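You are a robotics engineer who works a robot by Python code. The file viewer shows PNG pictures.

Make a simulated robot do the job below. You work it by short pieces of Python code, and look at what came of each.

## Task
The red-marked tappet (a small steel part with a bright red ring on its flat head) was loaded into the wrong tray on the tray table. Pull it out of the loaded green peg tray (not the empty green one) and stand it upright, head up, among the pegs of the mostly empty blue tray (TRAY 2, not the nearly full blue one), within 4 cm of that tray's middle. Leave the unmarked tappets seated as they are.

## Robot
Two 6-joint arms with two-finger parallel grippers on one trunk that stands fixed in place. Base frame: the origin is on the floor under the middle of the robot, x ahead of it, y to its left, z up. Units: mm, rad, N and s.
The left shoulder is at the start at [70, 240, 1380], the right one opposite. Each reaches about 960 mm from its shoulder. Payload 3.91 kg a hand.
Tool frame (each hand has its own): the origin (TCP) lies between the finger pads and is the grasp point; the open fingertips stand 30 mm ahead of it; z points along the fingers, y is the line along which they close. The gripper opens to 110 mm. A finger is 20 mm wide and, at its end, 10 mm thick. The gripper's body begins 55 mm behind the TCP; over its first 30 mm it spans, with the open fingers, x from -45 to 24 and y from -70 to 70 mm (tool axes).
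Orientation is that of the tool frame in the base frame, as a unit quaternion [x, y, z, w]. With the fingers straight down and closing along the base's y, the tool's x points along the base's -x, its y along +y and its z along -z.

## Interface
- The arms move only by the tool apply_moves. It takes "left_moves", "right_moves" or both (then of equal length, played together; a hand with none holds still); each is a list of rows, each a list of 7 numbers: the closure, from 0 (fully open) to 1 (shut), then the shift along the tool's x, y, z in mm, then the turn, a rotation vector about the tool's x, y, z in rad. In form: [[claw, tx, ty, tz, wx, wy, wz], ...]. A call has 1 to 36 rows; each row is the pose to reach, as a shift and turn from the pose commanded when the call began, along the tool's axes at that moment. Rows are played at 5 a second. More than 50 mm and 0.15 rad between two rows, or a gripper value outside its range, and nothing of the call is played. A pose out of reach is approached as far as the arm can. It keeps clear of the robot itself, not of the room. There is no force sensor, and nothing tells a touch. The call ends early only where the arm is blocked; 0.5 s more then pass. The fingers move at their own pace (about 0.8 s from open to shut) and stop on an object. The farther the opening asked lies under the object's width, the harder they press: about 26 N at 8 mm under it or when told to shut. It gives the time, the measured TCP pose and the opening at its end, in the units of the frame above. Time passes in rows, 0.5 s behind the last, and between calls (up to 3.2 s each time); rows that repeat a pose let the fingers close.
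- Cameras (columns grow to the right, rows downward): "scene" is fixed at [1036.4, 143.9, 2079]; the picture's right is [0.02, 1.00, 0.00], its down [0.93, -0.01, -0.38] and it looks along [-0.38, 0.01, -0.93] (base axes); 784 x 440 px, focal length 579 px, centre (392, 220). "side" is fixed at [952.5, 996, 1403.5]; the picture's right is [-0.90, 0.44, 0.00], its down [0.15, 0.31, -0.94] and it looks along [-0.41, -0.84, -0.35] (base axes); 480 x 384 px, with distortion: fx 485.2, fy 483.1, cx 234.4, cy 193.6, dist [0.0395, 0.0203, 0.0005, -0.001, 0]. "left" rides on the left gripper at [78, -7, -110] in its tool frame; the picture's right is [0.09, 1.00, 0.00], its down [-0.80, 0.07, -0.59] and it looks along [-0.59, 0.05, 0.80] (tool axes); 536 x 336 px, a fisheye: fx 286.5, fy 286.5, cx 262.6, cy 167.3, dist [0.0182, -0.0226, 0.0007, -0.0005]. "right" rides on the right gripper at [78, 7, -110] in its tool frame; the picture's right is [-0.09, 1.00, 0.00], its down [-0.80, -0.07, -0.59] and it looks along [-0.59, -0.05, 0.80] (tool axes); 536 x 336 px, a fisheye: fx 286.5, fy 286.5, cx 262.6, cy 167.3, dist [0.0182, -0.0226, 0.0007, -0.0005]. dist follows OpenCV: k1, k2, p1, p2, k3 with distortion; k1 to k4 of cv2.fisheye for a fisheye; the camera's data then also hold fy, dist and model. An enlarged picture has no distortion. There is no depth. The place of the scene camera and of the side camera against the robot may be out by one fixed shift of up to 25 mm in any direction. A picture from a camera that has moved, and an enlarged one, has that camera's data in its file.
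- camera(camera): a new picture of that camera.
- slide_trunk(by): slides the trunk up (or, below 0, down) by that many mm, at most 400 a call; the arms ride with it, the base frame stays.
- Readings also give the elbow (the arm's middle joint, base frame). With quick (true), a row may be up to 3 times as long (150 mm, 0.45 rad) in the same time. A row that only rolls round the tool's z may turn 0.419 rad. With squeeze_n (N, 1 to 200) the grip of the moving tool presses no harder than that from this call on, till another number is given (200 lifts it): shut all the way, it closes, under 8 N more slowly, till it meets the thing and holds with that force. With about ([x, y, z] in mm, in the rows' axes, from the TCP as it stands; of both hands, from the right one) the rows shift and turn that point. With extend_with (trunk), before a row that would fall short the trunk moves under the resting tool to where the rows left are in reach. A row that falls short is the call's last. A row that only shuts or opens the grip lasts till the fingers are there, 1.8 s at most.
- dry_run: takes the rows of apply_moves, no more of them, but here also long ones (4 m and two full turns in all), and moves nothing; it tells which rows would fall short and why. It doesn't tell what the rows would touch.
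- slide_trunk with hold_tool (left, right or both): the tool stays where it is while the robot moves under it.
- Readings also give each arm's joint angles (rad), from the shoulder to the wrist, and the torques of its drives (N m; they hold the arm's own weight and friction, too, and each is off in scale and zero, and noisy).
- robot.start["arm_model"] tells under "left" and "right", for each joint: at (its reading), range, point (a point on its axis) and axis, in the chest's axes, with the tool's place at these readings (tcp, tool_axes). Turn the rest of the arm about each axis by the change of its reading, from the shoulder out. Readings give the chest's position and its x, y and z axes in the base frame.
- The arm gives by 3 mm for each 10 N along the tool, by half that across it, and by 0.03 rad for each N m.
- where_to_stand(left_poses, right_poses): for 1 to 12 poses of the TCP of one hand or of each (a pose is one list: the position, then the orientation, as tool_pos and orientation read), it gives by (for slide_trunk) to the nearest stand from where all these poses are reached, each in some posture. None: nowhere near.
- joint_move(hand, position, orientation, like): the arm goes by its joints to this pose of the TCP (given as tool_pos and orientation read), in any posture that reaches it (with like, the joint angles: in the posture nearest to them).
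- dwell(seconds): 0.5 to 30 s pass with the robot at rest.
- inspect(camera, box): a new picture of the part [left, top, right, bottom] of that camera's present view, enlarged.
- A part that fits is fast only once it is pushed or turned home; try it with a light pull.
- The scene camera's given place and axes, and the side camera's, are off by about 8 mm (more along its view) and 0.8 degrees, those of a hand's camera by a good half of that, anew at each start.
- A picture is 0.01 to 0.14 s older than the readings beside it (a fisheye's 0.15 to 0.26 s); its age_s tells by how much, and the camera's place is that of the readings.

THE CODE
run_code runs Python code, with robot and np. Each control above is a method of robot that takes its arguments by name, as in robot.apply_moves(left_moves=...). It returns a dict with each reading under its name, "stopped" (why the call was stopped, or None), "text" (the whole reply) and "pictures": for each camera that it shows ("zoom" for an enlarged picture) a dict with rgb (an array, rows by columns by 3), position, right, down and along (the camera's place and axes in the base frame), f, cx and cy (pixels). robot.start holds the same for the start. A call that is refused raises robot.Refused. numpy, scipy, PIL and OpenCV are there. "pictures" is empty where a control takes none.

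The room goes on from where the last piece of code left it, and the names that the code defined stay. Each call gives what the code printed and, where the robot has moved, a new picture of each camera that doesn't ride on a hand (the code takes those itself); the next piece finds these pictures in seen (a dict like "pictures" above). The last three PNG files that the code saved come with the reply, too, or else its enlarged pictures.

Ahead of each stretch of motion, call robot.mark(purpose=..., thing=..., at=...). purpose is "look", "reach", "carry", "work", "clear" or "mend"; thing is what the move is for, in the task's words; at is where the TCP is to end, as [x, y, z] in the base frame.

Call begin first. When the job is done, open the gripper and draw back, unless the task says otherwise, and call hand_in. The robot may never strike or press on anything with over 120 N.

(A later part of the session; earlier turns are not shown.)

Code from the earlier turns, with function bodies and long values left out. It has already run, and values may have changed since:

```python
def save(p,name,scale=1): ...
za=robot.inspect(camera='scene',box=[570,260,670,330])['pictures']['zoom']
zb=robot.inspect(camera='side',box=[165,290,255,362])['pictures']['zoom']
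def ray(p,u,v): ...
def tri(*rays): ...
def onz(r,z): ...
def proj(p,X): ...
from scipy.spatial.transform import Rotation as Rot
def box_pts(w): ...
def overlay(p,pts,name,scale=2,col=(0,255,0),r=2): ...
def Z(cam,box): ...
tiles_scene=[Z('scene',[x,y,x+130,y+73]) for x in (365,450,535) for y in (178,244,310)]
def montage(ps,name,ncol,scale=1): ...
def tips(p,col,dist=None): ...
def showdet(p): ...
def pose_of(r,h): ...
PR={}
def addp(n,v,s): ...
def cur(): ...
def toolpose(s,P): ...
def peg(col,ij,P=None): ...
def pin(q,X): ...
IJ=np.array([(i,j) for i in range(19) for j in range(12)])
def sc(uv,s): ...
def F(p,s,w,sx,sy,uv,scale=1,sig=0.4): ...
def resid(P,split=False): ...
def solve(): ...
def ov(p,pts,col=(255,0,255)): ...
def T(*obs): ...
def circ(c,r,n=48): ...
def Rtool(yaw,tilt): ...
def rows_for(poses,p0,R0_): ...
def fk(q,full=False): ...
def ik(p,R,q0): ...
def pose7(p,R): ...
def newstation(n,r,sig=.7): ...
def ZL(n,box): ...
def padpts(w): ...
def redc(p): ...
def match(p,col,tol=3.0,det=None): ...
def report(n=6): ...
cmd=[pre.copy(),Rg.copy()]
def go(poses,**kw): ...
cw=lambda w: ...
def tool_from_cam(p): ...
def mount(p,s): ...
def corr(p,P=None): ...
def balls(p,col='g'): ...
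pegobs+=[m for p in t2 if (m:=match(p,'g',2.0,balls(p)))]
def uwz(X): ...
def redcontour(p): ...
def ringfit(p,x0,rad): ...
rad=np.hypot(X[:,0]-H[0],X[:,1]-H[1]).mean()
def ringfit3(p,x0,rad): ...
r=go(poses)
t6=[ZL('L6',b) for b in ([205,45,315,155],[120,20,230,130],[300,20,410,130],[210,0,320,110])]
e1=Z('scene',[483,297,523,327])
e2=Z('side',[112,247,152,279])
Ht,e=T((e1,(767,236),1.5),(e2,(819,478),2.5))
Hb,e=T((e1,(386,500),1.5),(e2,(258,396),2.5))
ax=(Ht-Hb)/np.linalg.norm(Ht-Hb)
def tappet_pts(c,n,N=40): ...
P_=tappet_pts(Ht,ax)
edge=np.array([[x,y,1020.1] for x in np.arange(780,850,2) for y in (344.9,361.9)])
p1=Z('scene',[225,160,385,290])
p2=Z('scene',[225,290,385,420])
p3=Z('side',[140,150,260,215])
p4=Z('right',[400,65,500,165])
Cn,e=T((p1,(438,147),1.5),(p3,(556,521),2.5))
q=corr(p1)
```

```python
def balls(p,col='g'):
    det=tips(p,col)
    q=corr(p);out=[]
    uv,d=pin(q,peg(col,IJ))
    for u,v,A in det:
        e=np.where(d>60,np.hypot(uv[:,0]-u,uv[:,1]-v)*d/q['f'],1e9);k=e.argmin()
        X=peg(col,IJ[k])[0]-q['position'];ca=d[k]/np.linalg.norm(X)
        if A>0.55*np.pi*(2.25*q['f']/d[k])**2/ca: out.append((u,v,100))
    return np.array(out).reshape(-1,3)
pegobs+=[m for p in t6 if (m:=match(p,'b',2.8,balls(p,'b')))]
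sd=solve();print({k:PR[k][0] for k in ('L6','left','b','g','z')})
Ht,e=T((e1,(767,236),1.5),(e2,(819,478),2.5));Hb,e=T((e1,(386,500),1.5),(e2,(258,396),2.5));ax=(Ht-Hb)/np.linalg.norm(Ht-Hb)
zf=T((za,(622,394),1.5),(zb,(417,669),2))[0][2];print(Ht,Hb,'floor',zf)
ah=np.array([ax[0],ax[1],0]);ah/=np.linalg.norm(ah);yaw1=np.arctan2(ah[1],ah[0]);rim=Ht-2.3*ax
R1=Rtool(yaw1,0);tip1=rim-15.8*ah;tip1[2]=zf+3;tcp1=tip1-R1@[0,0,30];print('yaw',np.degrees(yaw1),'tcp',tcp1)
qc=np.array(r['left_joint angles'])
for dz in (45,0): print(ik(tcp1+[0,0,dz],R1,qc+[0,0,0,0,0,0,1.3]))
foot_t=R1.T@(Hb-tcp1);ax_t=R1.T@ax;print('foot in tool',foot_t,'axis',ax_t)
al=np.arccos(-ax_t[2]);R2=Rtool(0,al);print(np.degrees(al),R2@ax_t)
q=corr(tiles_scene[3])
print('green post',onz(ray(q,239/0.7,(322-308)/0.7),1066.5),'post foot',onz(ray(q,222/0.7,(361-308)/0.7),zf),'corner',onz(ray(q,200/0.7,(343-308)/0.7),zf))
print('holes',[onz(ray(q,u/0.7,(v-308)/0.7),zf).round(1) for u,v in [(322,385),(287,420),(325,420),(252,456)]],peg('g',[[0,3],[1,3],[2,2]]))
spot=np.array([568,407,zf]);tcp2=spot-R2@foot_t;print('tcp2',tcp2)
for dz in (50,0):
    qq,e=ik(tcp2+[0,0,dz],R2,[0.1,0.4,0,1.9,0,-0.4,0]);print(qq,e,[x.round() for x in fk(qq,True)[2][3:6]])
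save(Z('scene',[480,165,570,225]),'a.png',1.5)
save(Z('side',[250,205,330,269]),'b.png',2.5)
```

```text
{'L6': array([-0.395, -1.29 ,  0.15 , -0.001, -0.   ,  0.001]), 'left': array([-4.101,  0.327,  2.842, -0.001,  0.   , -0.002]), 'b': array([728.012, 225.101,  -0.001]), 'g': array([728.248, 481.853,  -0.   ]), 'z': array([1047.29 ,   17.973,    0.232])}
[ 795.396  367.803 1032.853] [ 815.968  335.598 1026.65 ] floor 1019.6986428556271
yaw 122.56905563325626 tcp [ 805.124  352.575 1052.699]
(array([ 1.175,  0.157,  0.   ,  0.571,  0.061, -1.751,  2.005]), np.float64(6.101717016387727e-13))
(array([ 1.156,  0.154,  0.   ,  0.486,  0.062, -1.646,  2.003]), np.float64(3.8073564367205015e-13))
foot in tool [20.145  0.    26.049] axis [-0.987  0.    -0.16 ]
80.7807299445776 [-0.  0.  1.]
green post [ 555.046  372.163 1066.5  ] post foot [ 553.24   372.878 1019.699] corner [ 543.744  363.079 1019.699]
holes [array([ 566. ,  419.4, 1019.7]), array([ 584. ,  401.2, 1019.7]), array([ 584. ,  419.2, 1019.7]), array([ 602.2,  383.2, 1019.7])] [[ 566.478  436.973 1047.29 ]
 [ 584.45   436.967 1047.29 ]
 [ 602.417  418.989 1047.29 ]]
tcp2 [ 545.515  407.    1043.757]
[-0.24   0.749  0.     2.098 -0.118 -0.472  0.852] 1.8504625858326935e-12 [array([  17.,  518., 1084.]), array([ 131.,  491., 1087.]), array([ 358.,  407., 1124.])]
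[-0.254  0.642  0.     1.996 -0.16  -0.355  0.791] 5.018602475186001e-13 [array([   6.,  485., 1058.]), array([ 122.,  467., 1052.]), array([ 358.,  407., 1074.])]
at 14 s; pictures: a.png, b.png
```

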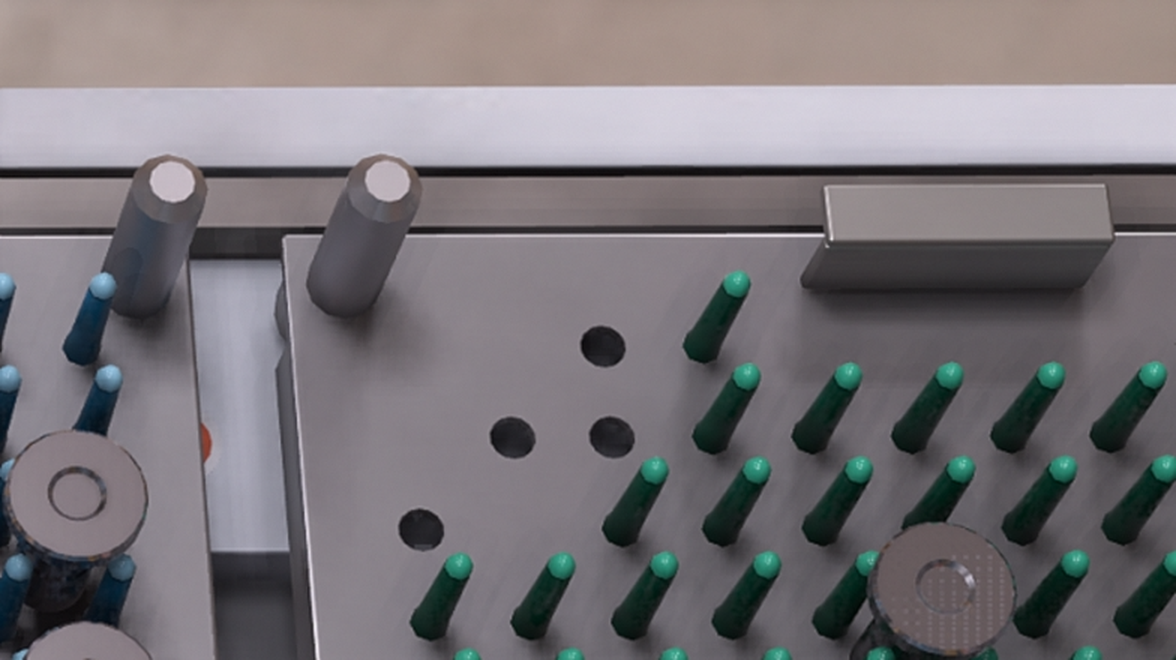

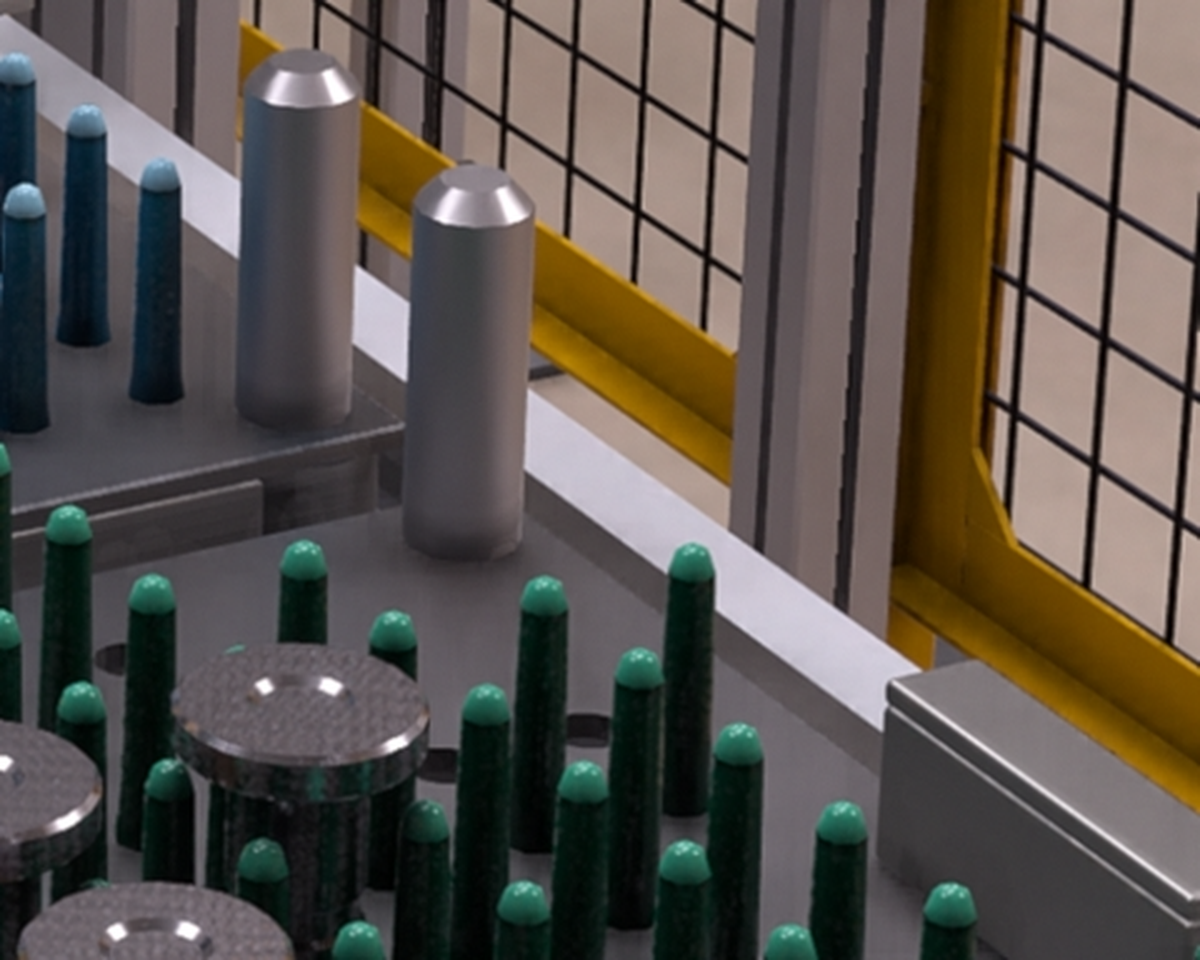

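```python
def ease(t): t=np.clip(t,0,1);return t*t*(3-2*t)
def ease2(t,a=0.25):
    t=np.clip(t,0,1);v=1/(1-a)
    return v*t*t/(2*a) if t<a else (1-v*(1-t)**2/(2*a) if t>1-a else v*(t-a/2))
TIP=np.array([0,0,30.])
def chk(poses,q0):
    q=np.array(q0);prev=(cmd[0],cmd[1])
    for c,p,R in poses:
        q,e=ik(p,R,q);print(round(c,2),p.round(),q.round(2),round(e,1),'step',round(np.linalg.norm(p-prev[0])),round(Rot.from_matrix(prev[1].T@R).magnitude(),3),'elbow',fk(q,True)[2][3].round());prev=(p,R)
tipA=cmd[0]+cmd[1]@TIP;tipB=tip1+np.array([0,0,41.])+np.array([0,0.6,0])
N=15;poses1=[]
for k in range(1,N+1):
    s=ease2(k/13.5);R=Rtool(np.pi/4+(yaw1-np.pi/4)*s,np.radians(20)*(1-ease2((k-1)/12.5)))
    tip=tipA+(tipB-tipA)*s;tip[2]=tipA[2]+(tipB[2]-tipA[2])*ease((k-8)/6.5)
    poses1.append((cw(22*min(1,k/3)),tip-R@TIP,R))
chk(poses1,qc)
print(robot.dry_run(left_moves=[[float(x) for x in w] for w in rows_for(poses1+[(cw(22),tcp1,R1)],*cmd)])['text'])
for tl in (20,25,30,35):
  for yaw in (0,25,45):
    Rp=Rtool(np.radians(yaw),np.radians(tl));o=[]
    for xy,dz in (((568,405),0),((568,405),45),((650,320),52),((737,225),45)):
        qq,e=ik(np.array([*xy,1050.+dz])-Rp@TIP,Rp,[0.4,0.5,0,1.8,0,-1.8,0.5]);o.append((round(float(qq[5]),2),round(float(e),1)))
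    print(tl,yaw,o)
```

```text
0.93 [ 731.  220. 1120.] [ 0.81 -0.13  0.    1.35 -0.38 -1.91  0.71] 0.0 step 2 0.02 elbow [ 377.  186. 1114.]
0.87 [ 735.  225. 1120.] [ 0.82 -0.12  0.    1.32 -0.38 -1.92  0.77] 0.0 step 6 0.06 elbow [ 382.  190. 1119.]
0.8 [ 741.  234. 1120.] [ 0.85 -0.1   0.    1.27 -0.37 -1.93  0.87] 0.0 step 11 0.101 elbow [ 390.  197. 1128.]
0.8 [ 749.  247. 1121.] [ 0.9  -0.07  0.    1.19 -0.34 -1.95  1.  ] 0.0 step 15 0.134 elbow [ 401.  209. 1141.]
0.8 [ 757.  260. 1121.] [ 0.94 -0.04  0.    1.11 -0.29 -1.96  1.14] 0.0 step 15 0.139 elbow [ 412.  222. 1156.]
0.8 [ 765.  273. 1121.] [ 0.99 -0.01  0.    1.03 -0.24 -1.96  1.27] 0.0 step 16 0.139 elbow [ 422.  235. 1171.]
0.8 [ 773.  287. 1121.] [ 1.03  0.02  0.    0.94 -0.19 -1.95  1.41] 0.0 step 16 0.139 elbow [ 431.  248. 1186.]
0.8 [ 780.  301. 1122.] [ 1.07  0.05  0.    0.86 -0.13 -1.93  1.54] 0.0 step 16 0.139 elbow [ 438.  260. 1201.]
0.8 [ 787.  314. 1120.] [ 1.11  0.08  0.    0.78 -0.08 -1.9   1.67] 0.0 step 16 0.139 elbow [ 444.  272. 1215.]
0.8 [ 794.  328. 1115.] [ 1.14  0.11  0.    0.71 -0.03 -1.86  1.79] 0.0 step 16 0.139 elbow [ 447.  284. 1227.]
0.8 [ 799.  340. 1109.] [ 1.16  0.13  0.    0.64  0.02 -1.81  1.9 ] 0.0 step 15 0.124 elbow [ 450.  294. 1236.]
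0.8 [ 803.  349. 1103.] [ 1.17  0.15  0.    0.6   0.05 -1.78  1.97] 0.0 step 11 0.083 elbow [ 451.  300. 1241.]
0.8 [ 805.  353. 1098.] [ 1.17  0.16  0.    0.57  0.06 -1.75  2.  ] 0.0 step 7 0.041 elbow [ 451.  304. 1243.]
0.8 [ 805.  353. 1094.] [ 1.17  0.16  0.    0.57  0.06 -1.74  2.  ] 0.0 step 3 0.005 elbow [ 450.  304. 1242.]
0.8 [ 805.  353. 1094.] [ 1.17  0.16  0.    0.56  0.06 -1.74  2.  ] 0.0 step 0 0.0 elbow [ 450.  304. 1242.]
every row is in reach
20 0 [(-1.84, 0.0), (-1.94, 0.0), (-2.01, 5.0), (-1.88, 0.0)]
20 25 [(-1.96, 0.0), (-2.01, 11.9), (-2.01, 14.8), (-1.89, 0.0)]
20 45 [(-2.01, 10.3), (-2.01, 34.8), (-2.01, 24.3), (-1.92, 0.0)]
25 0 [(-1.73, 0.0), (-1.83, 0.0), (-1.95, 0.0), (-1.82, 0.0)]
25 25 [(-1.89, 0.0), (-2.0, 0.0), (-2.0, 0.0), (-1.83, 0.0)]
25 45 [(-2.0, 0.0), (-2.01, 23.2), (-2.01, 7.1), (-1.86, 0.0)]
30 0 [(-1.61, 0.0), (-1.71, 0.0), (-1.86, 0.0), (-1.74, 0.0)]
30 25 [(-1.81, 0.0), (-1.92, 0.0), (-1.92, 0.0), (-1.75, 0.0)]
30 45 [(-1.93, 0.0), (-2.01, 9.3), (-1.96, 0.0), (-1.79, 0.0)]
35 0 [(-1.49, 0.0), (-1.58, 0.0), (-1.77, 0.0), (-1.66, 0.0)]
35 25 [(-1.72, 0.0), (-1.84, 0.0), (-1.84, 0.0), (-1.67, 0.0)]
35 45 [(-1.86, 0.0), (-1.98, 0.0), (-1.88, 0.0), (-1.71, 0.0)]
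at 14 s; pictures: scene, side
```

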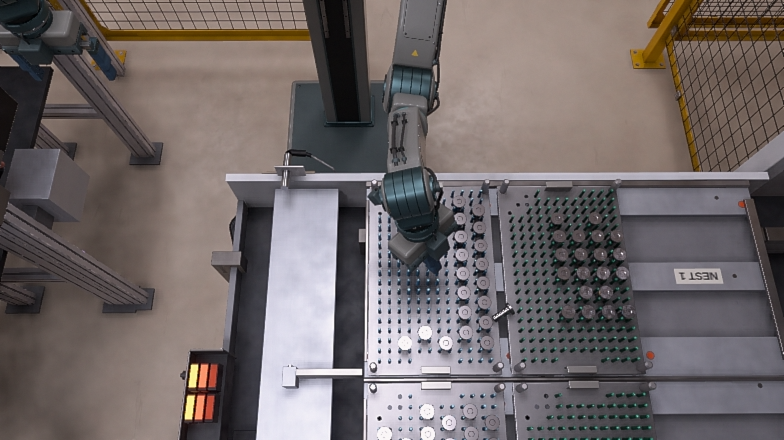

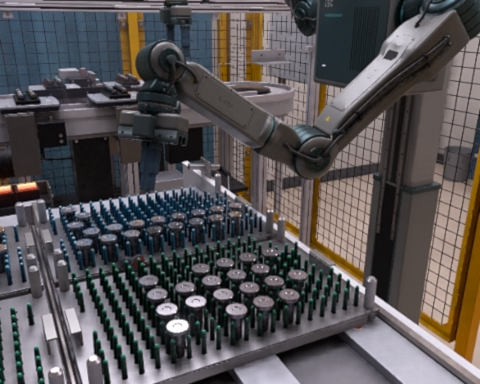

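```python
robot.mark(purpose='mend',thing='red-marked tappet',at=[float(x) for x in tcp1])
r=go(poses1)
newstation('L7',r,1.0)
t7=[ZL('L7',b) for b in ([205,45,315,155],[110,40,220,150],[300,60,410,170],[210,0,320,110])]
s9=Z('side',[95,205,185,285])
tp,tR=toolpose('L7',cur());W=tp+padpts(r['left_gripper_width'])@tR.T;P_=tappet_pts(Ht,ax)
allp=np.vstack([peg('b',IJ),peg('g',IJ),P_,W])
montage([ov(p,allp) for p in t7],'a.png',2)
overlay(corr(s9),np.vstack([P_,W]),'b.png',2.5,r=1.3)
```

```text
stopped None t 18.7 cmd [ 805.124  353.175 1093.699] pos [804.3, 353.3, 1093.4] [0.878, -0.48, 0.0, 0.001] w 22.2 
 q [1.152, 0.161, 0.0, 0.623, 0.07, -1.777, 2.011] tau [26.0, 2.9, 4.78, 11.82, 0.06, -0.41, 0.25]
at 19 s; pictures: scene, side, a.png, b.png
```

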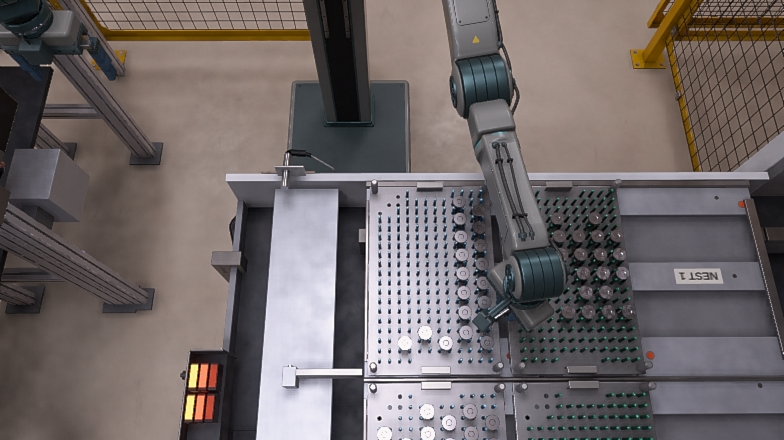

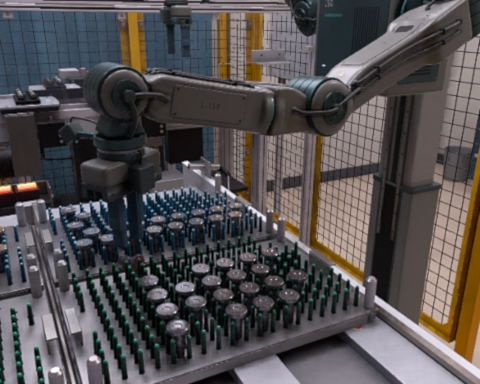

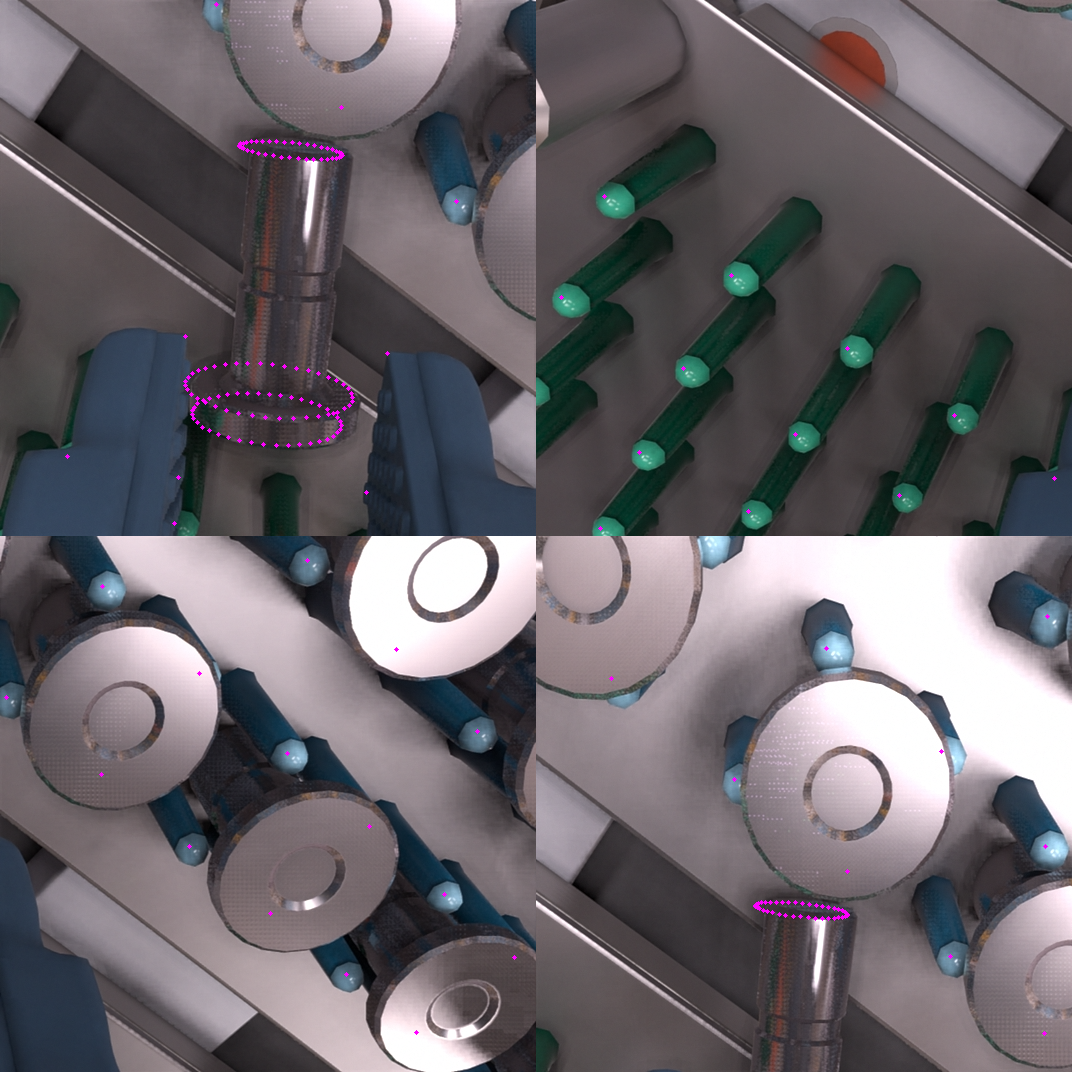

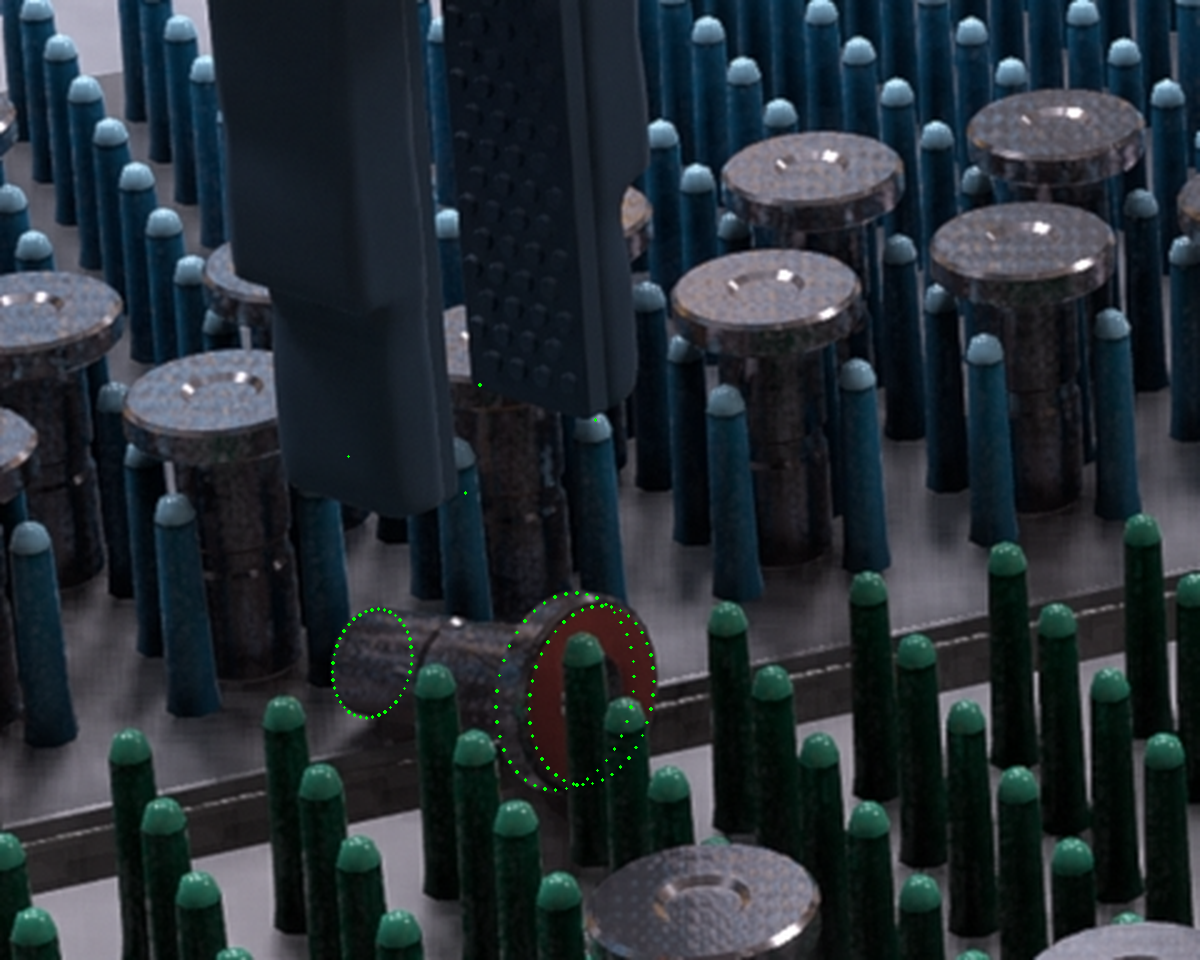

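```python
pegobs+=[m for p in t7 for col in 'gb' if (m:=match(p,col,2.5,balls(p,col)))]
F(s9,'L7',22.2,1,1,(472,381),2.5,.3);F(s9,'L7',22.2,-1,1,(589,416),2.5,.3);F(s9,'L7',22.2,-1,-1,(456,490),2.5,.3)
F(t7[0],'L7',22.2,1,-1,(184,334),1,.3);F(t7[0],'L7',22.2,1,1,(388,352),1,.3)
sd=solve();print({k:PR[k][0] for k in ('L7','left','b','g','z')})
r1,r2,r3,r0=resid(cur(),True);print(np.array(r2).T[:,-5:]*.3,[round(float(x.std()*.8),2) for x in r1[-5:]])
Ht,e=T((e1,(767,236),1.5),(e2,(819,478),2.5));Hb,e=T((e1,(386,500),1.5),(e2,(258,396),2.5));ax=(Ht-Hb)/np.linalg.norm(Ht-Hb);rim=Ht-2.3*ax
zf=T((za,(622,394),1.5),(zb,(417,669),2))[0][2]
tp,tR=toolpose('L7',cur());print(tp,Rot.from_matrix(tR@R1.T).as_rotvec())
tip1=rim-15.9*ah;tip1[2]=zf+2.8;tcp1=tip1-R1@TIP;print('target',tcp1,'delta',tcp1-tp)
hd=[onz(ray(corr(e1),*sc(uv,1.5)),zf+39.1) for uv in ((183,115),(211,552))]
for X in hd+list(peg('g',[[13,0],[14,0]]))+list(peg('b',[[12,11],[13,11],[14,11]]))+[rim]: print(X.round(1),'in tool',(R1.T@(X-tcp1)).round(1))
P_=tappet_pts(Ht,ax)
overlay(corr(t7[0]),P_,'a.png',2,r=1.5)
```

```text
{'L7': array([ 0.954,  0.116,  0.653, -0.   , -0.   , -0.001]), 'left': array([-4.117,  0.311,  2.784, -0.001,  0.   , -0.002]), 'b': array([727.928, 225.054,  -0.001]), 'g': array([728.16 , 481.825,  -0.   ]), 'z': array([1047.234,   17.973,    0.226])}
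[[ 0.002 -0.162  0.076  0.097 -0.032]
 [ 0.079  0.056 -0.034  0.162  0.042]] [0.08, 0.2, 0.04, 0.12, 0.27]
[ 805.254  353.416 1094.053] [-0.002  0.001  0.001]
target [ 805.094  352.455 1052.444] delta [ -0.16   -0.961 -41.609]
[ 791.   315.4 1058.7] in tool [23.6 31.8 -6.3]
[ 826.9  315.4 1058.7] in tool [43.   1.6 -6.3]
[ 800.   383.  1047.2] in tool [-28.4 -12.1   5.2]
[ 818.   382.9 1047.2] in tool [-18.8 -27.3   5.2]
[ 781.9  323.9 1047.5] in tool [11.6 34.9  5. ]
[ 799.9  323.8 1047.5] in tool [21.3 19.8  5. ]
[ 817.9  323.8 1047.5] in tool [31.   4.6  5. ]
[ 796.5  365.9 1032.4] in tool [-15.9   0.   20. ]
at 19 s; pictures: a.png
```

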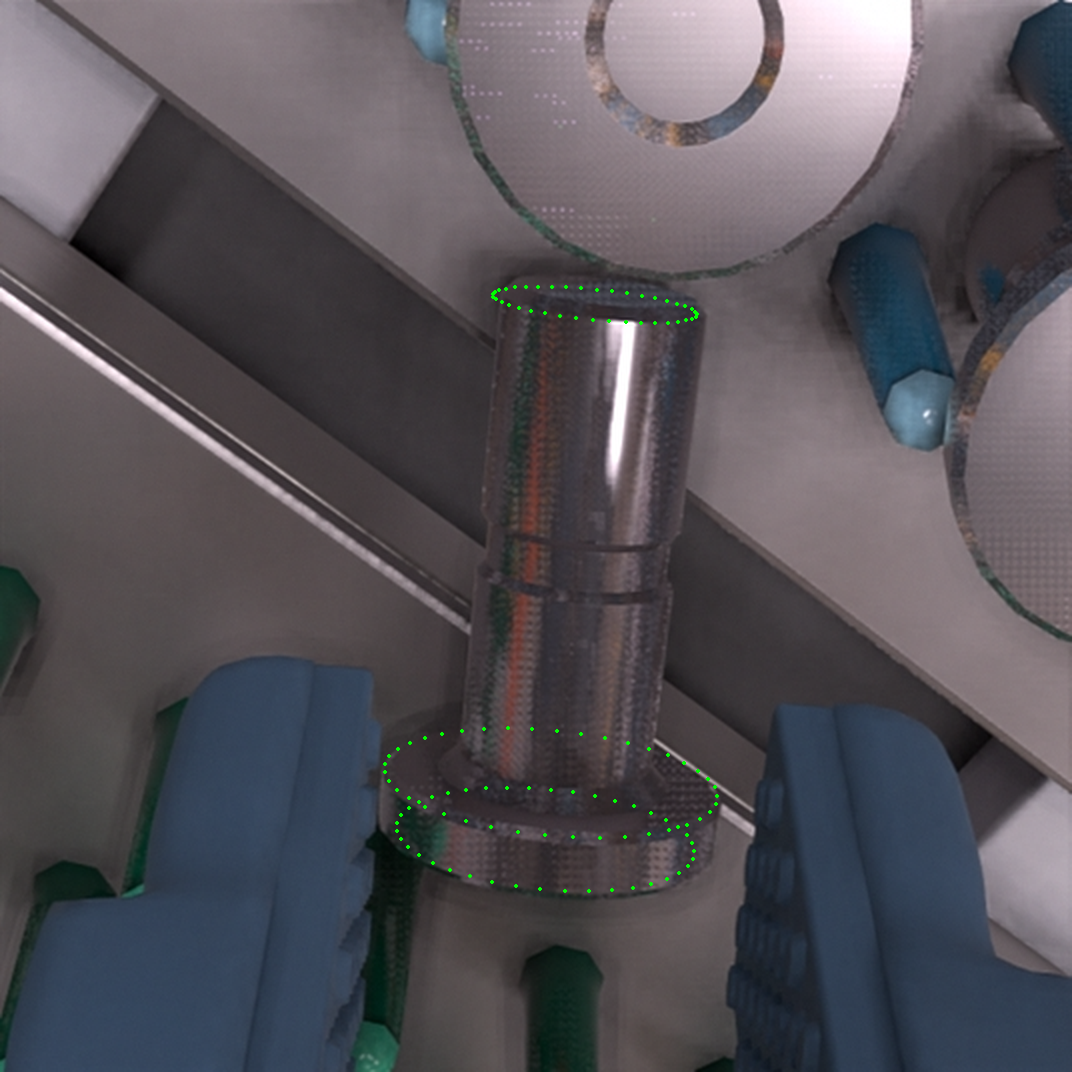

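```python
d=(tcp1-tp)+0.2*ah+np.array([0,0,0.2]);c0=cmd[0].copy()
poses=[(cw(22),c0+np.array([d[0],d[1],d[2]*s]),R1) for s in (0.08,0.27,0.52,0.76,0.92,0.99,1.0)]
r=go(poses)
newstation('L8',r,1.0)
t8=[ZL('L8',b) for b in ([205,65,315,175],[110,60,220,170],[310,70,420,180])]
s10=Z('side',[95,220,185,292])
pegobs+=[m for p in t8 for col in 'gb' if (m:=match(p,col,2.5,balls(p,col)))]
sd=solve();tp,tR=toolpose('L8',cur());print(PR['L8'][0],sd['L8'],tp,'target',tcp1,'rim in tool',tR.T@(rim-tp),'foot',tR.T@(Hb-tp))
W=tp+padpts(r['left_gripper_width'])@tR.T
allp=np.vstack([peg('b',IJ),peg('g',IJ),P_,W])
montage([ov(p,allp) for p in t8],'a.png',3)
overlay(corr(s10),np.vstack([P_,W]),'b.png',2.5,r=1.3)
```

```text
stopped None t 20.3 cmd [ 804.856  352.382 1052.29 ] pos [804.5, 351.7, 1052.9] [0.878, -0.48, 0.0, 0.001] w 22.2 
 q [1.124, 0.157, 0.0, 0.56, 0.07, -1.688, 2.009] tau [26.53, 1.98, 5.29, 12.21, 0.14, -0.2, 0.2]
[ 0.184  0.731  0.647  0.    -0.     0.   ] [0.5   0.806 0.885 0.002 0.002 0.002] [ 804.684  352.431 1053.547] target [ 805.094  352.455 1052.444] rim in tool [-15.719  -0.422  21.109] foot [20.222 -0.363 26.979]
at 20 s; pictures: scene, side, a.png, b.png
```

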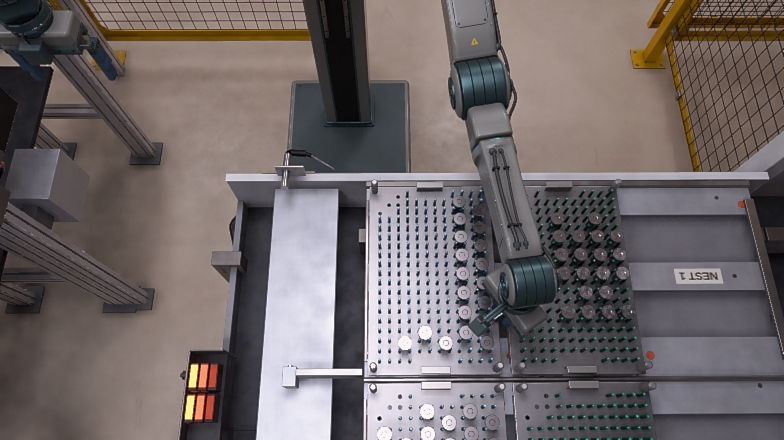

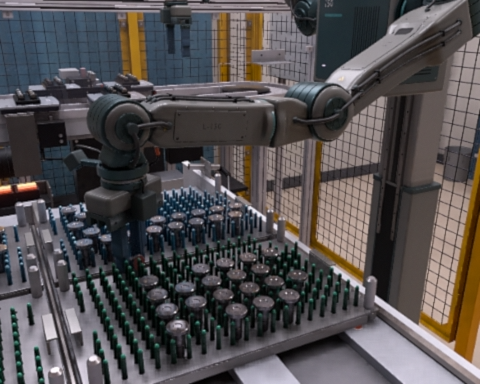

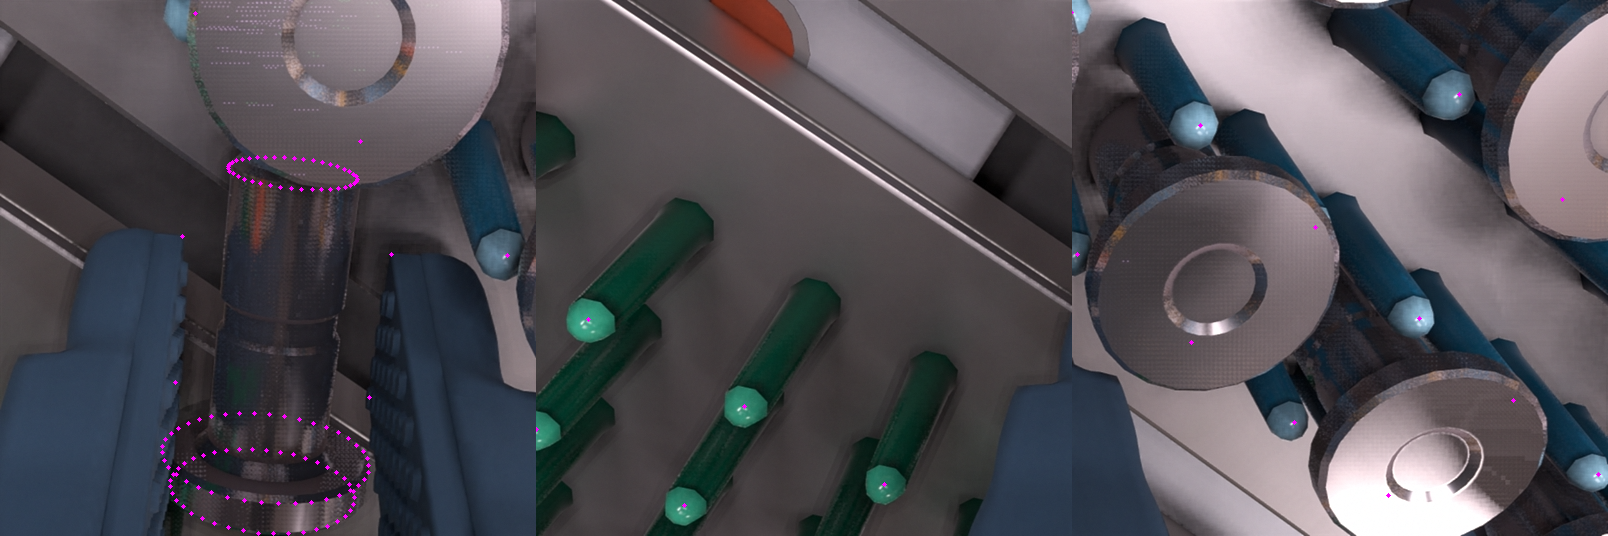

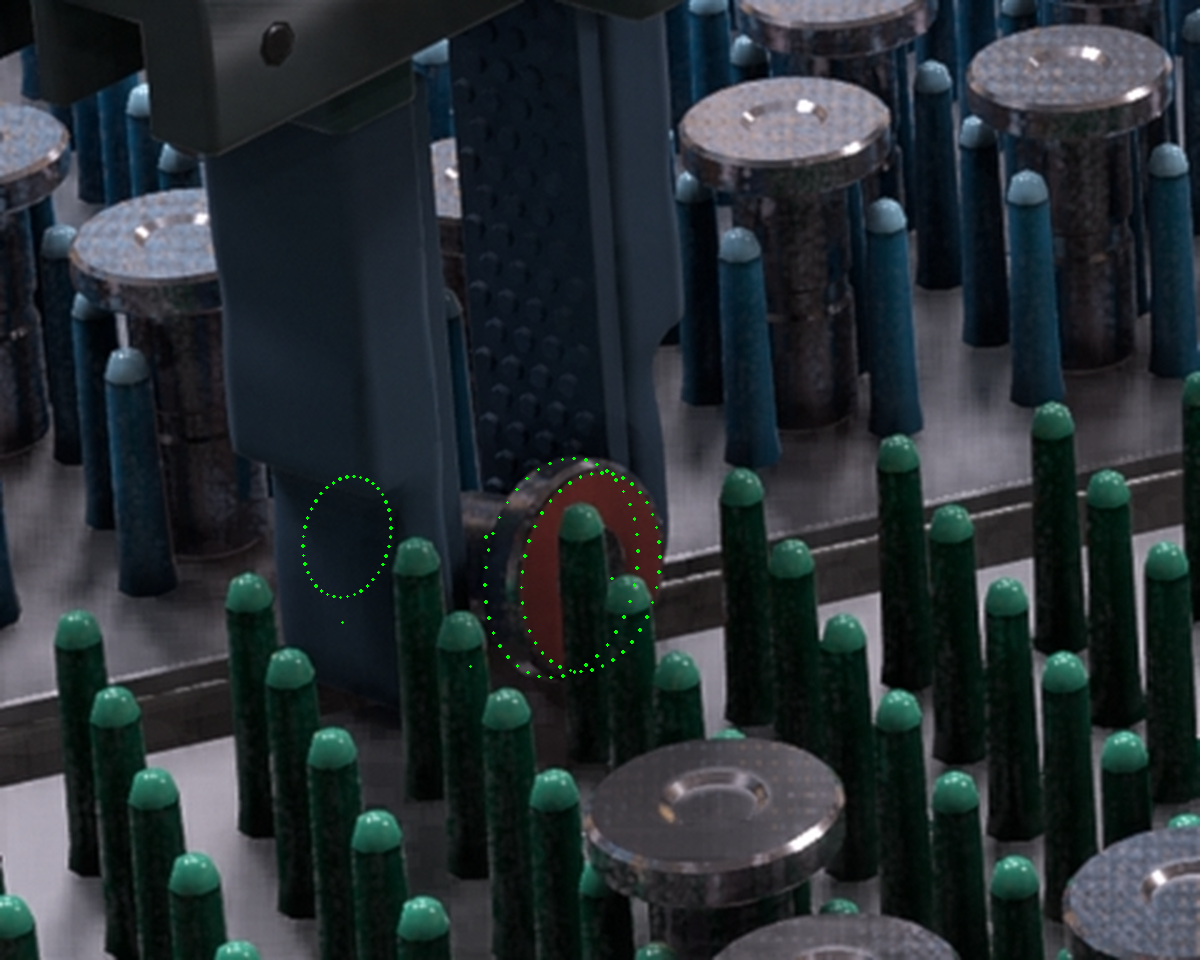

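```python
c0=cmd[0].copy()
r=go([(1.0,c0,R1)])
if 11<r['left_gripper_width']<16:
    robot.mark(purpose='mend',thing='red-marked tappet',at=[float(x) for x in c0+[0,0,62]])
    r=go([(1.0,c0+[0,0,z],R1) for z in (3,10,21,34,47,57,62)])
newstation('L9',r,1.0)
t9=ZL('L9',[205,75,315,185]);s11=Z('side',[85,195,175,267])
tp,tR=toolpose('L9',cur())
tp8,tR8=toolpose('L8',cur());top_t=tR8.T@(Ht-tp8);top_t[1]=0;ax_t=tR8.T@ax;ax_t[1]=0;ax_t/=np.linalg.norm(ax_t)
P_=tappet_pts(tp+tR@top_t,tR@ax_t)
overlay(corr(t9),P_,'a.png',2,r=1.5);overlay(corr(s11),P_,'b.png',2.5,r=1.3)
```

```text
stopped None t 21.0 cmd [ 804.856  352.382 1052.29 ] pos [804.4, 351.4, 1053.1] [0.878, -0.48, -0.001, 0.002] w 12.8 
 q [1.126, 0.155, 0.0, 0.56, 0.07, -1.689, 2.009] tau [27.48, 2.78, 4.39, 11.93, 0.06, -0.35, 0.16]
stopped None t 23.0 cmd [ 804.856  352.382 1114.29 ] pos [804.3, 352.7, 1115.0] [0.878, -0.48, -0.001, 0.002] w 12.8 
 q [1.162, 0.161, 0.0, 0.656, 0.068, -1.822, 2.012] tau [26.81, 2.3, 4.7, 12.73, 0.17, -0.42, 0.27]
at 23 s; pictures: scene, side, a.png, b.png
```

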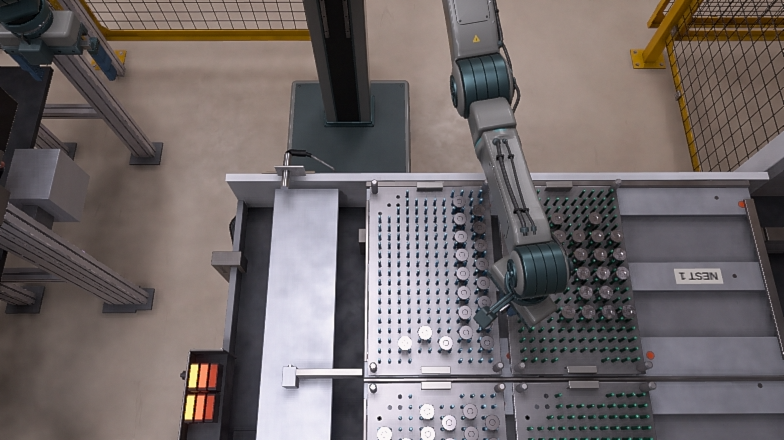

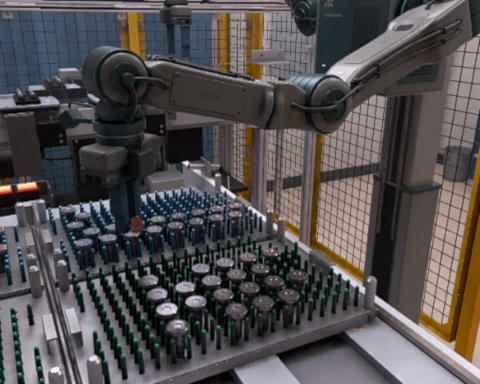

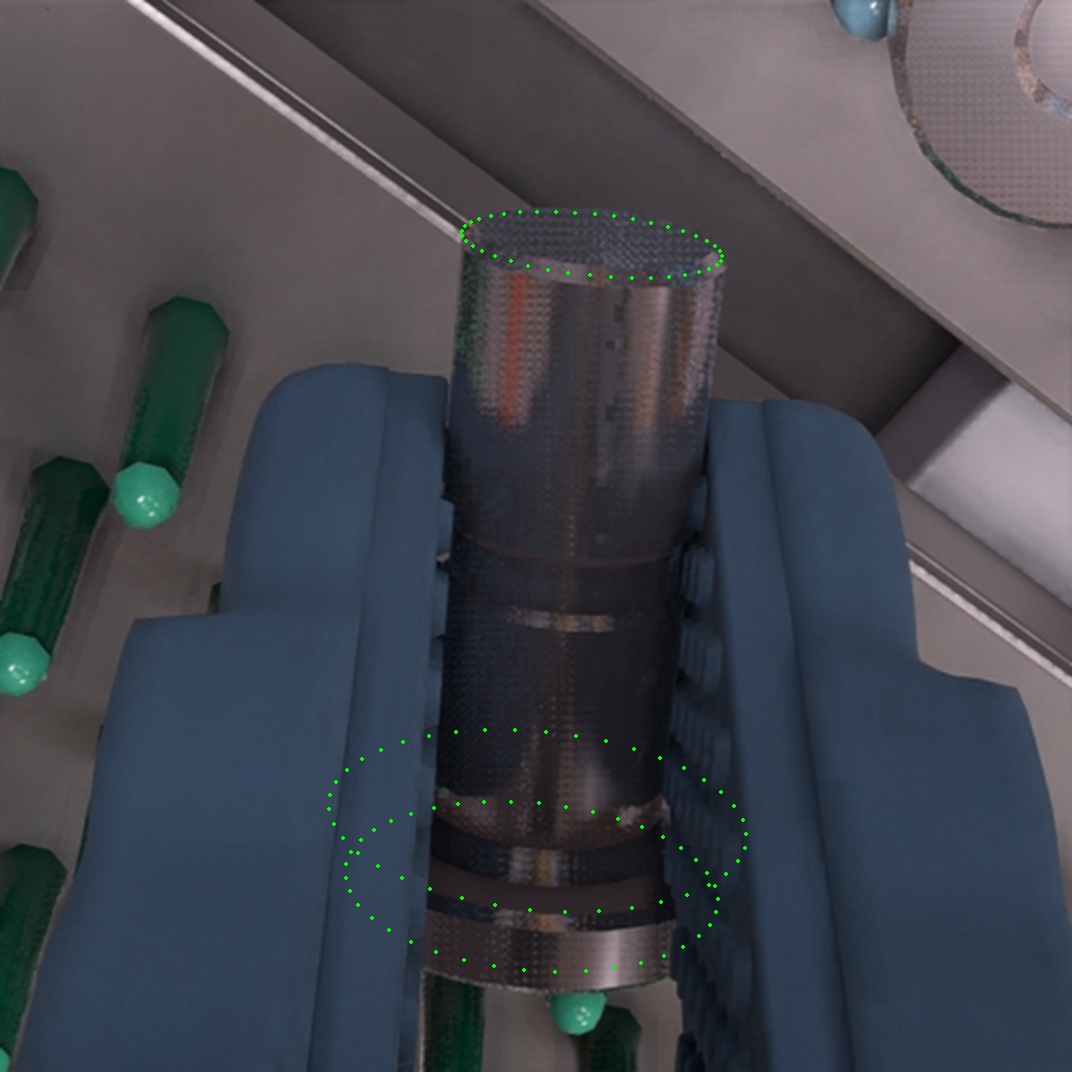

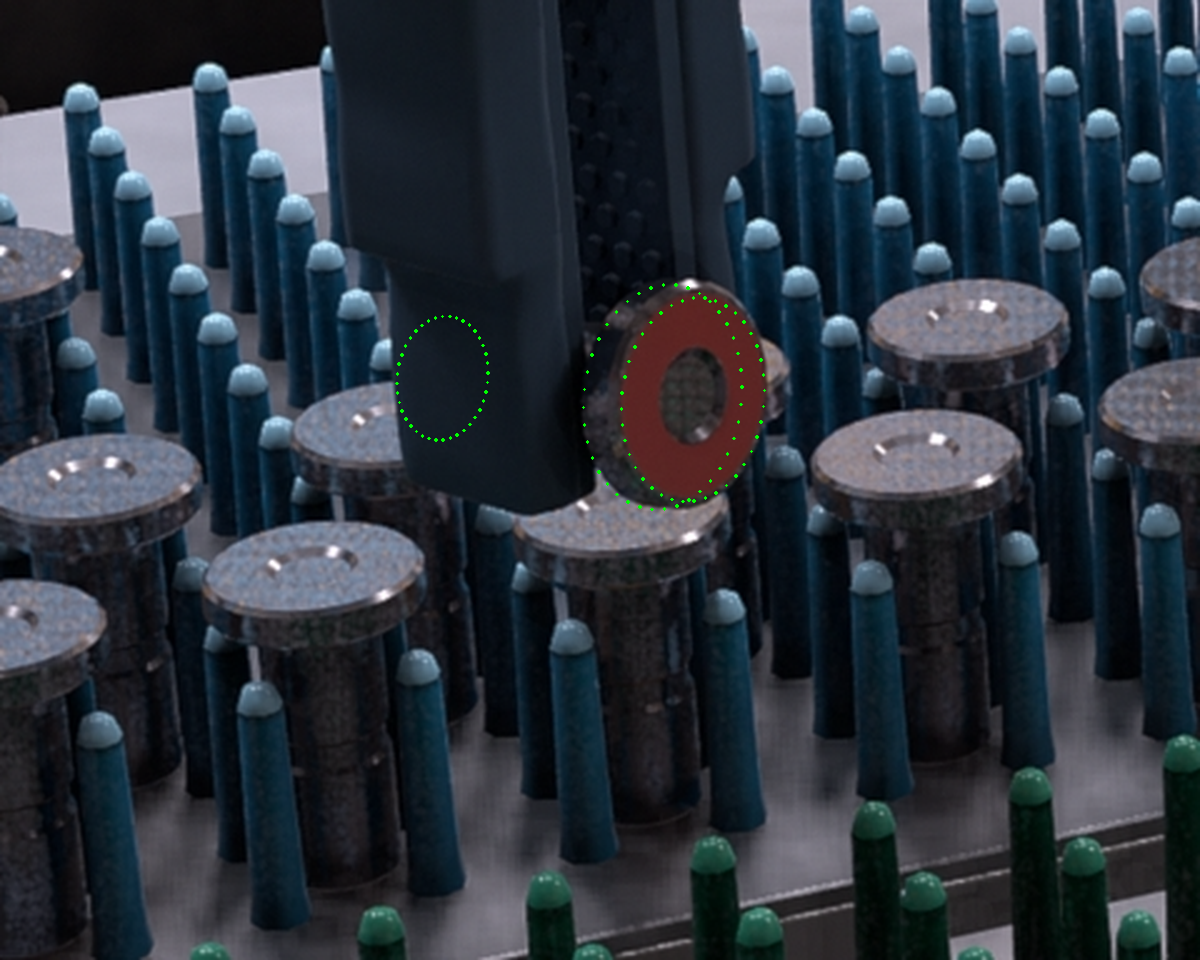

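```python
foot_t=top_t-38.8*ax_t;print(top_t,foot_t,ax_t)
al=np.arccos(-ax_t[2]);R2=Rtool(0,al);print(np.degrees(al))
spot=np.array([568,405.5,zf]);tcp2=spot-R2@foot_t;print(tcp2)
tipA=cmd[0]+cmd[1]@TIP;tipE=tcp2+R2@TIP+[0,0,9]
N1=24;poses2=[]
for k in range(1,N1+8):
    s=ease2(k/N1,.2)
    yaw=yaw1*(1-ease2(k/21,.2));tl=al*ease2(k/(N1+1),.2)
    R=Rtool(yaw,tl);tip=tipA+(tipE-tipA)*s
    tip[2]=tipA[2]+(1112-tipA[2])*ease(k/8)+(tipE[2]-1112)*ease2((k-21.5)/9,.35)
    poses2.append((1.0,tip-R@TIP,R))
chk(poses2,r['left_joint angles'])
for c,p,R in poses2[::2]: print('cam',(p+R@[85,-7,-118]).round(),'foot',(p+R@foot_t).round(),'body low',min((p+R@[x,y,z])[2] for x in(-45,30) for y in (-60,60) for z in(-55,-110)).round())
print(robot.dry_run(left_moves=[[float(x) for x in w] for w in rows_for(poses2+[(1,tcp2,R2)],*cmd)])['text'])
save(Z('side',[50,100,170,196]),'a.png',2)
```

```text
[-17.989   0.     20.739] [20.304  0.    26.993] [-0.987  0.    -0.161]
80.72438248841648
[ 544.633  405.5   1044.033]
1.0 [ 804.  352. 1115.] [ 1.18  0.16  0.    0.6   0.05 -1.79  1.99] 0.0 step 2 0.017 elbow [ 452.  303. 1246.]
1.0 [ 800.  353. 1119.] [ 1.18  0.15  0.    0.63  0.03 -1.82  1.94] 0.0 step 5 0.05 elbow [ 451.  302. 1244.]
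1.0 [ 794.  353. 1123.] [ 1.16  0.15  0.    0.67 -0.   -1.86  1.87] 0.0 step 7 0.084 elbow [ 449.  299. 1237.]
1.0 [ 786.  354. 1128.] [ 1.13  0.14  0.    0.74 -0.06 -1.9   1.75] 0.0 step 10 0.117 elbow [ 446.  295. 1227.]
1.0 [ 775.  354. 1133.] [ 1.09  0.12  0.    0.84 -0.13 -1.95  1.61] 0.0 step 12 0.142 elbow [ 439.  290. 1210.]
1.0 [ 762.  355. 1137.] [ 1.04  0.11  0.    0.96 -0.21 -1.98  1.46] 0.0 step 13 0.145 elbow [ 430.  284. 1190.]
1.0 [ 749.  356. 1139.] [ 0.98  0.1   0.    1.08 -0.29 -2.    1.31] 0.0 step 13 0.145 elbow [ 419.  279. 1169.]
1.0 [ 736.  357. 1140.] [ 0.91  0.08  0.    1.2  -0.36 -1.99  1.16] 0.0 step 14 0.145 elbow [ 405.  274. 1146.]
1.0 [ 722.  358. 1139.] [ 0.84  0.08  0.    1.33 -0.41 -1.97  1.01] 0.0 step 14 0.145 elbow [ 387.  270. 1123.]
1.0 [ 707.  360. 1138.] [ 0.77  0.07  0.    1.45 -0.44 -1.93  0.87] 0.0 step 15 0.145 elbow [ 368.  269. 1100.]
1.0 [ 693.  362. 1137.] [ 0.69  0.07  0.    1.57 -0.45 -1.87  0.75] 0.0 step 15 0.145 elbow [ 346.  270. 1079.]
1.0 [ 678.  365. 1136.] [ 0.62  0.09  0.    1.69 -0.42 -1.81  0.64] 0.0 step 15 0.145 elbow [ 321.  276. 1059.]
1.0 [ 663.  368. 1134.] [ 0.54  0.12  0.    1.8  -0.37 -1.74  0.55] 0.0 step 15 0.145 elbow [ 295.  288. 1041.]
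1.0 [ 648.  372. 1133.] [ 0.46  0.17  0.    1.89 -0.28 -1.66  0.48] 0.0 step 15 0.145 elbow [ 265.  307. 1026.]
1.0 [ 633.  376. 1131.] [ 0.37  0.24  0.    1.98 -0.16 -1.56  0.44] 0.0 step 15 0.145 elbow [ 233.  336. 1017.]
1.0 [ 619.  381. 1129.] [ 0.28  0.33  0.    2.05 -0.03 -1.44  0.42] 0.0 step 15 0.145 elbow [ 197.  373. 1014.]
1.0 [ 605.  387. 1128.] [ 0.19  0.45  0.    2.09  0.11 -1.29  0.42] 0.0 step 15 0.145 elbow [ 159.  419. 1022.]
1.0 [ 591.  392. 1126.] [ 0.1   0.57  0.    2.12  0.22 -1.12  0.45] 0.0 step 15 0.127 elbow [ 122.  462. 1040.]
1.0 [ 578.  397. 1124.] [ 0.    0.68  0.    2.14  0.26 -0.94  0.5 ] 0.0 step 14 0.103 elbow [  90.  497. 1062.]
1.0 [ 566.  400. 1122.] [-0.09  0.76  0.    2.15  0.23 -0.78  0.58] 0.0 step 13 0.084 elbow [  64.  521. 1082.]
1.0 [ 557.  403. 1120.] [-0.15  0.79  0.    2.15  0.14 -0.67  0.68] 0.0 step 10 0.065 elbow [  46.  531. 1093.]
1.0 [ 550.  404. 1118.] [-0.19  0.8   0.    2.15  0.04 -0.6   0.77] 0.0 step 7 0.049 elbow [  35.  534. 1097.]
1.0 [ 546.  405. 1114.] [-0.22  0.8   0.    2.14 -0.04 -0.55  0.83] 0.0 step 6 0.035 elbow [  26.  533. 1097.]
1.0 [ 545.  406. 1106.] [-0.23  0.78  0.    2.13 -0.09 -0.51  0.86] 0.0 step 8 0.021 elbow [  21.  527. 1091.]
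1.0 [ 545.  406. 1096.] [-0.24  0.75  0.    2.11 -0.12 -0.48  0.85] 0.0 step 10 0.007 elbow [  17.  519. 1084.]
1.0 [ 545.  406. 1085.] [-0.24  0.73  0.    2.08 -0.12 -0.46  0.84] 0.0 step 11 0.0 elbow [  15.  511. 1078.]
1.0 [ 545.  406. 1074.] [-0.25  0.7   0.    2.06 -0.13 -0.43  0.82] 0.0 step 11 0.0 elbow [  12.  504. 1072.]
1.0 [ 545.  406. 1064.] [-0.25  0.68  0.    2.04 -0.14 -0.41  0.81] 0.0 step 10 0.0 elbow [  10.  497. 1067.]
1.0 [ 545.  406. 1057.] [-0.25  0.67  0.    2.03 -0.15 -0.39  0.8 ] 0.0 step 7 0.0 elbow [   8.  493. 1063.]
1.0 [ 545.  406. 1053.] [-0.25  0.66  0.    2.02 -0.15 -0.38  0.8 ] 0.0 step 3 0.0 elbow [   7.  490. 1062.]
1.0 [ 545.  406. 1053.] [-0.25  0.66  0.    2.02 -0.15 -0.38  0.8 ] 0.0 step 0 0.0 elbow [   7.  490. 1061.]
cam [ 855.  283. 1233.] foot [ 814.  335. 1088.] body low 1170.0
cam [ 839.  272. 1235.] foot [ 802.  336. 1095.] body low 1176.0
cam [ 802.  254. 1234.] foot [ 778.  339. 1103.] body low 1182.0
cam [ 750.  238. 1225.] foot [ 748.  345. 1107.] body low 1182.0
cam [ 689.  234. 1207.] foot [ 720.  352. 1106.] body low 1175.0
cam [ 625.  243. 1186.] foot [ 692.  361. 1103.] body low 1165.0
cam [ 564.  266. 1164.] foot [ 665.  370. 1101.] body low 1155.0
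cam [ 509.  301. 1141.] foot [ 640.  380. 1098.] body low 1143.0
cam [ 466.  345. 1117.] foot [ 617.  390. 1096.] body low 1131.0
cam [ 437.  381. 1093.] foot [ 595.  398. 1095.] body low 1118.0
cam [ 420.  396. 1070.] foot [ 577.  403. 1093.] body low 1106.0
cam [ 414.  398. 1053.] foot [ 569.  405. 1089.] body low 1095.0
cam [ 414.  398. 1031.] foot [ 568.  406. 1071.] body low 1075.0
cam [ 414.  398. 1009.] foot [ 568.  406. 1050.] body low 1053.0
cam [414. 398. 992.] foot [ 568.  406. 1033.] body low 1036.0
cam [414. 398. 988.] foot [ 568.  406. 1029.] body low 1032.0
every row is in reach
at 23 s; pictures: scene, side, a.png
```

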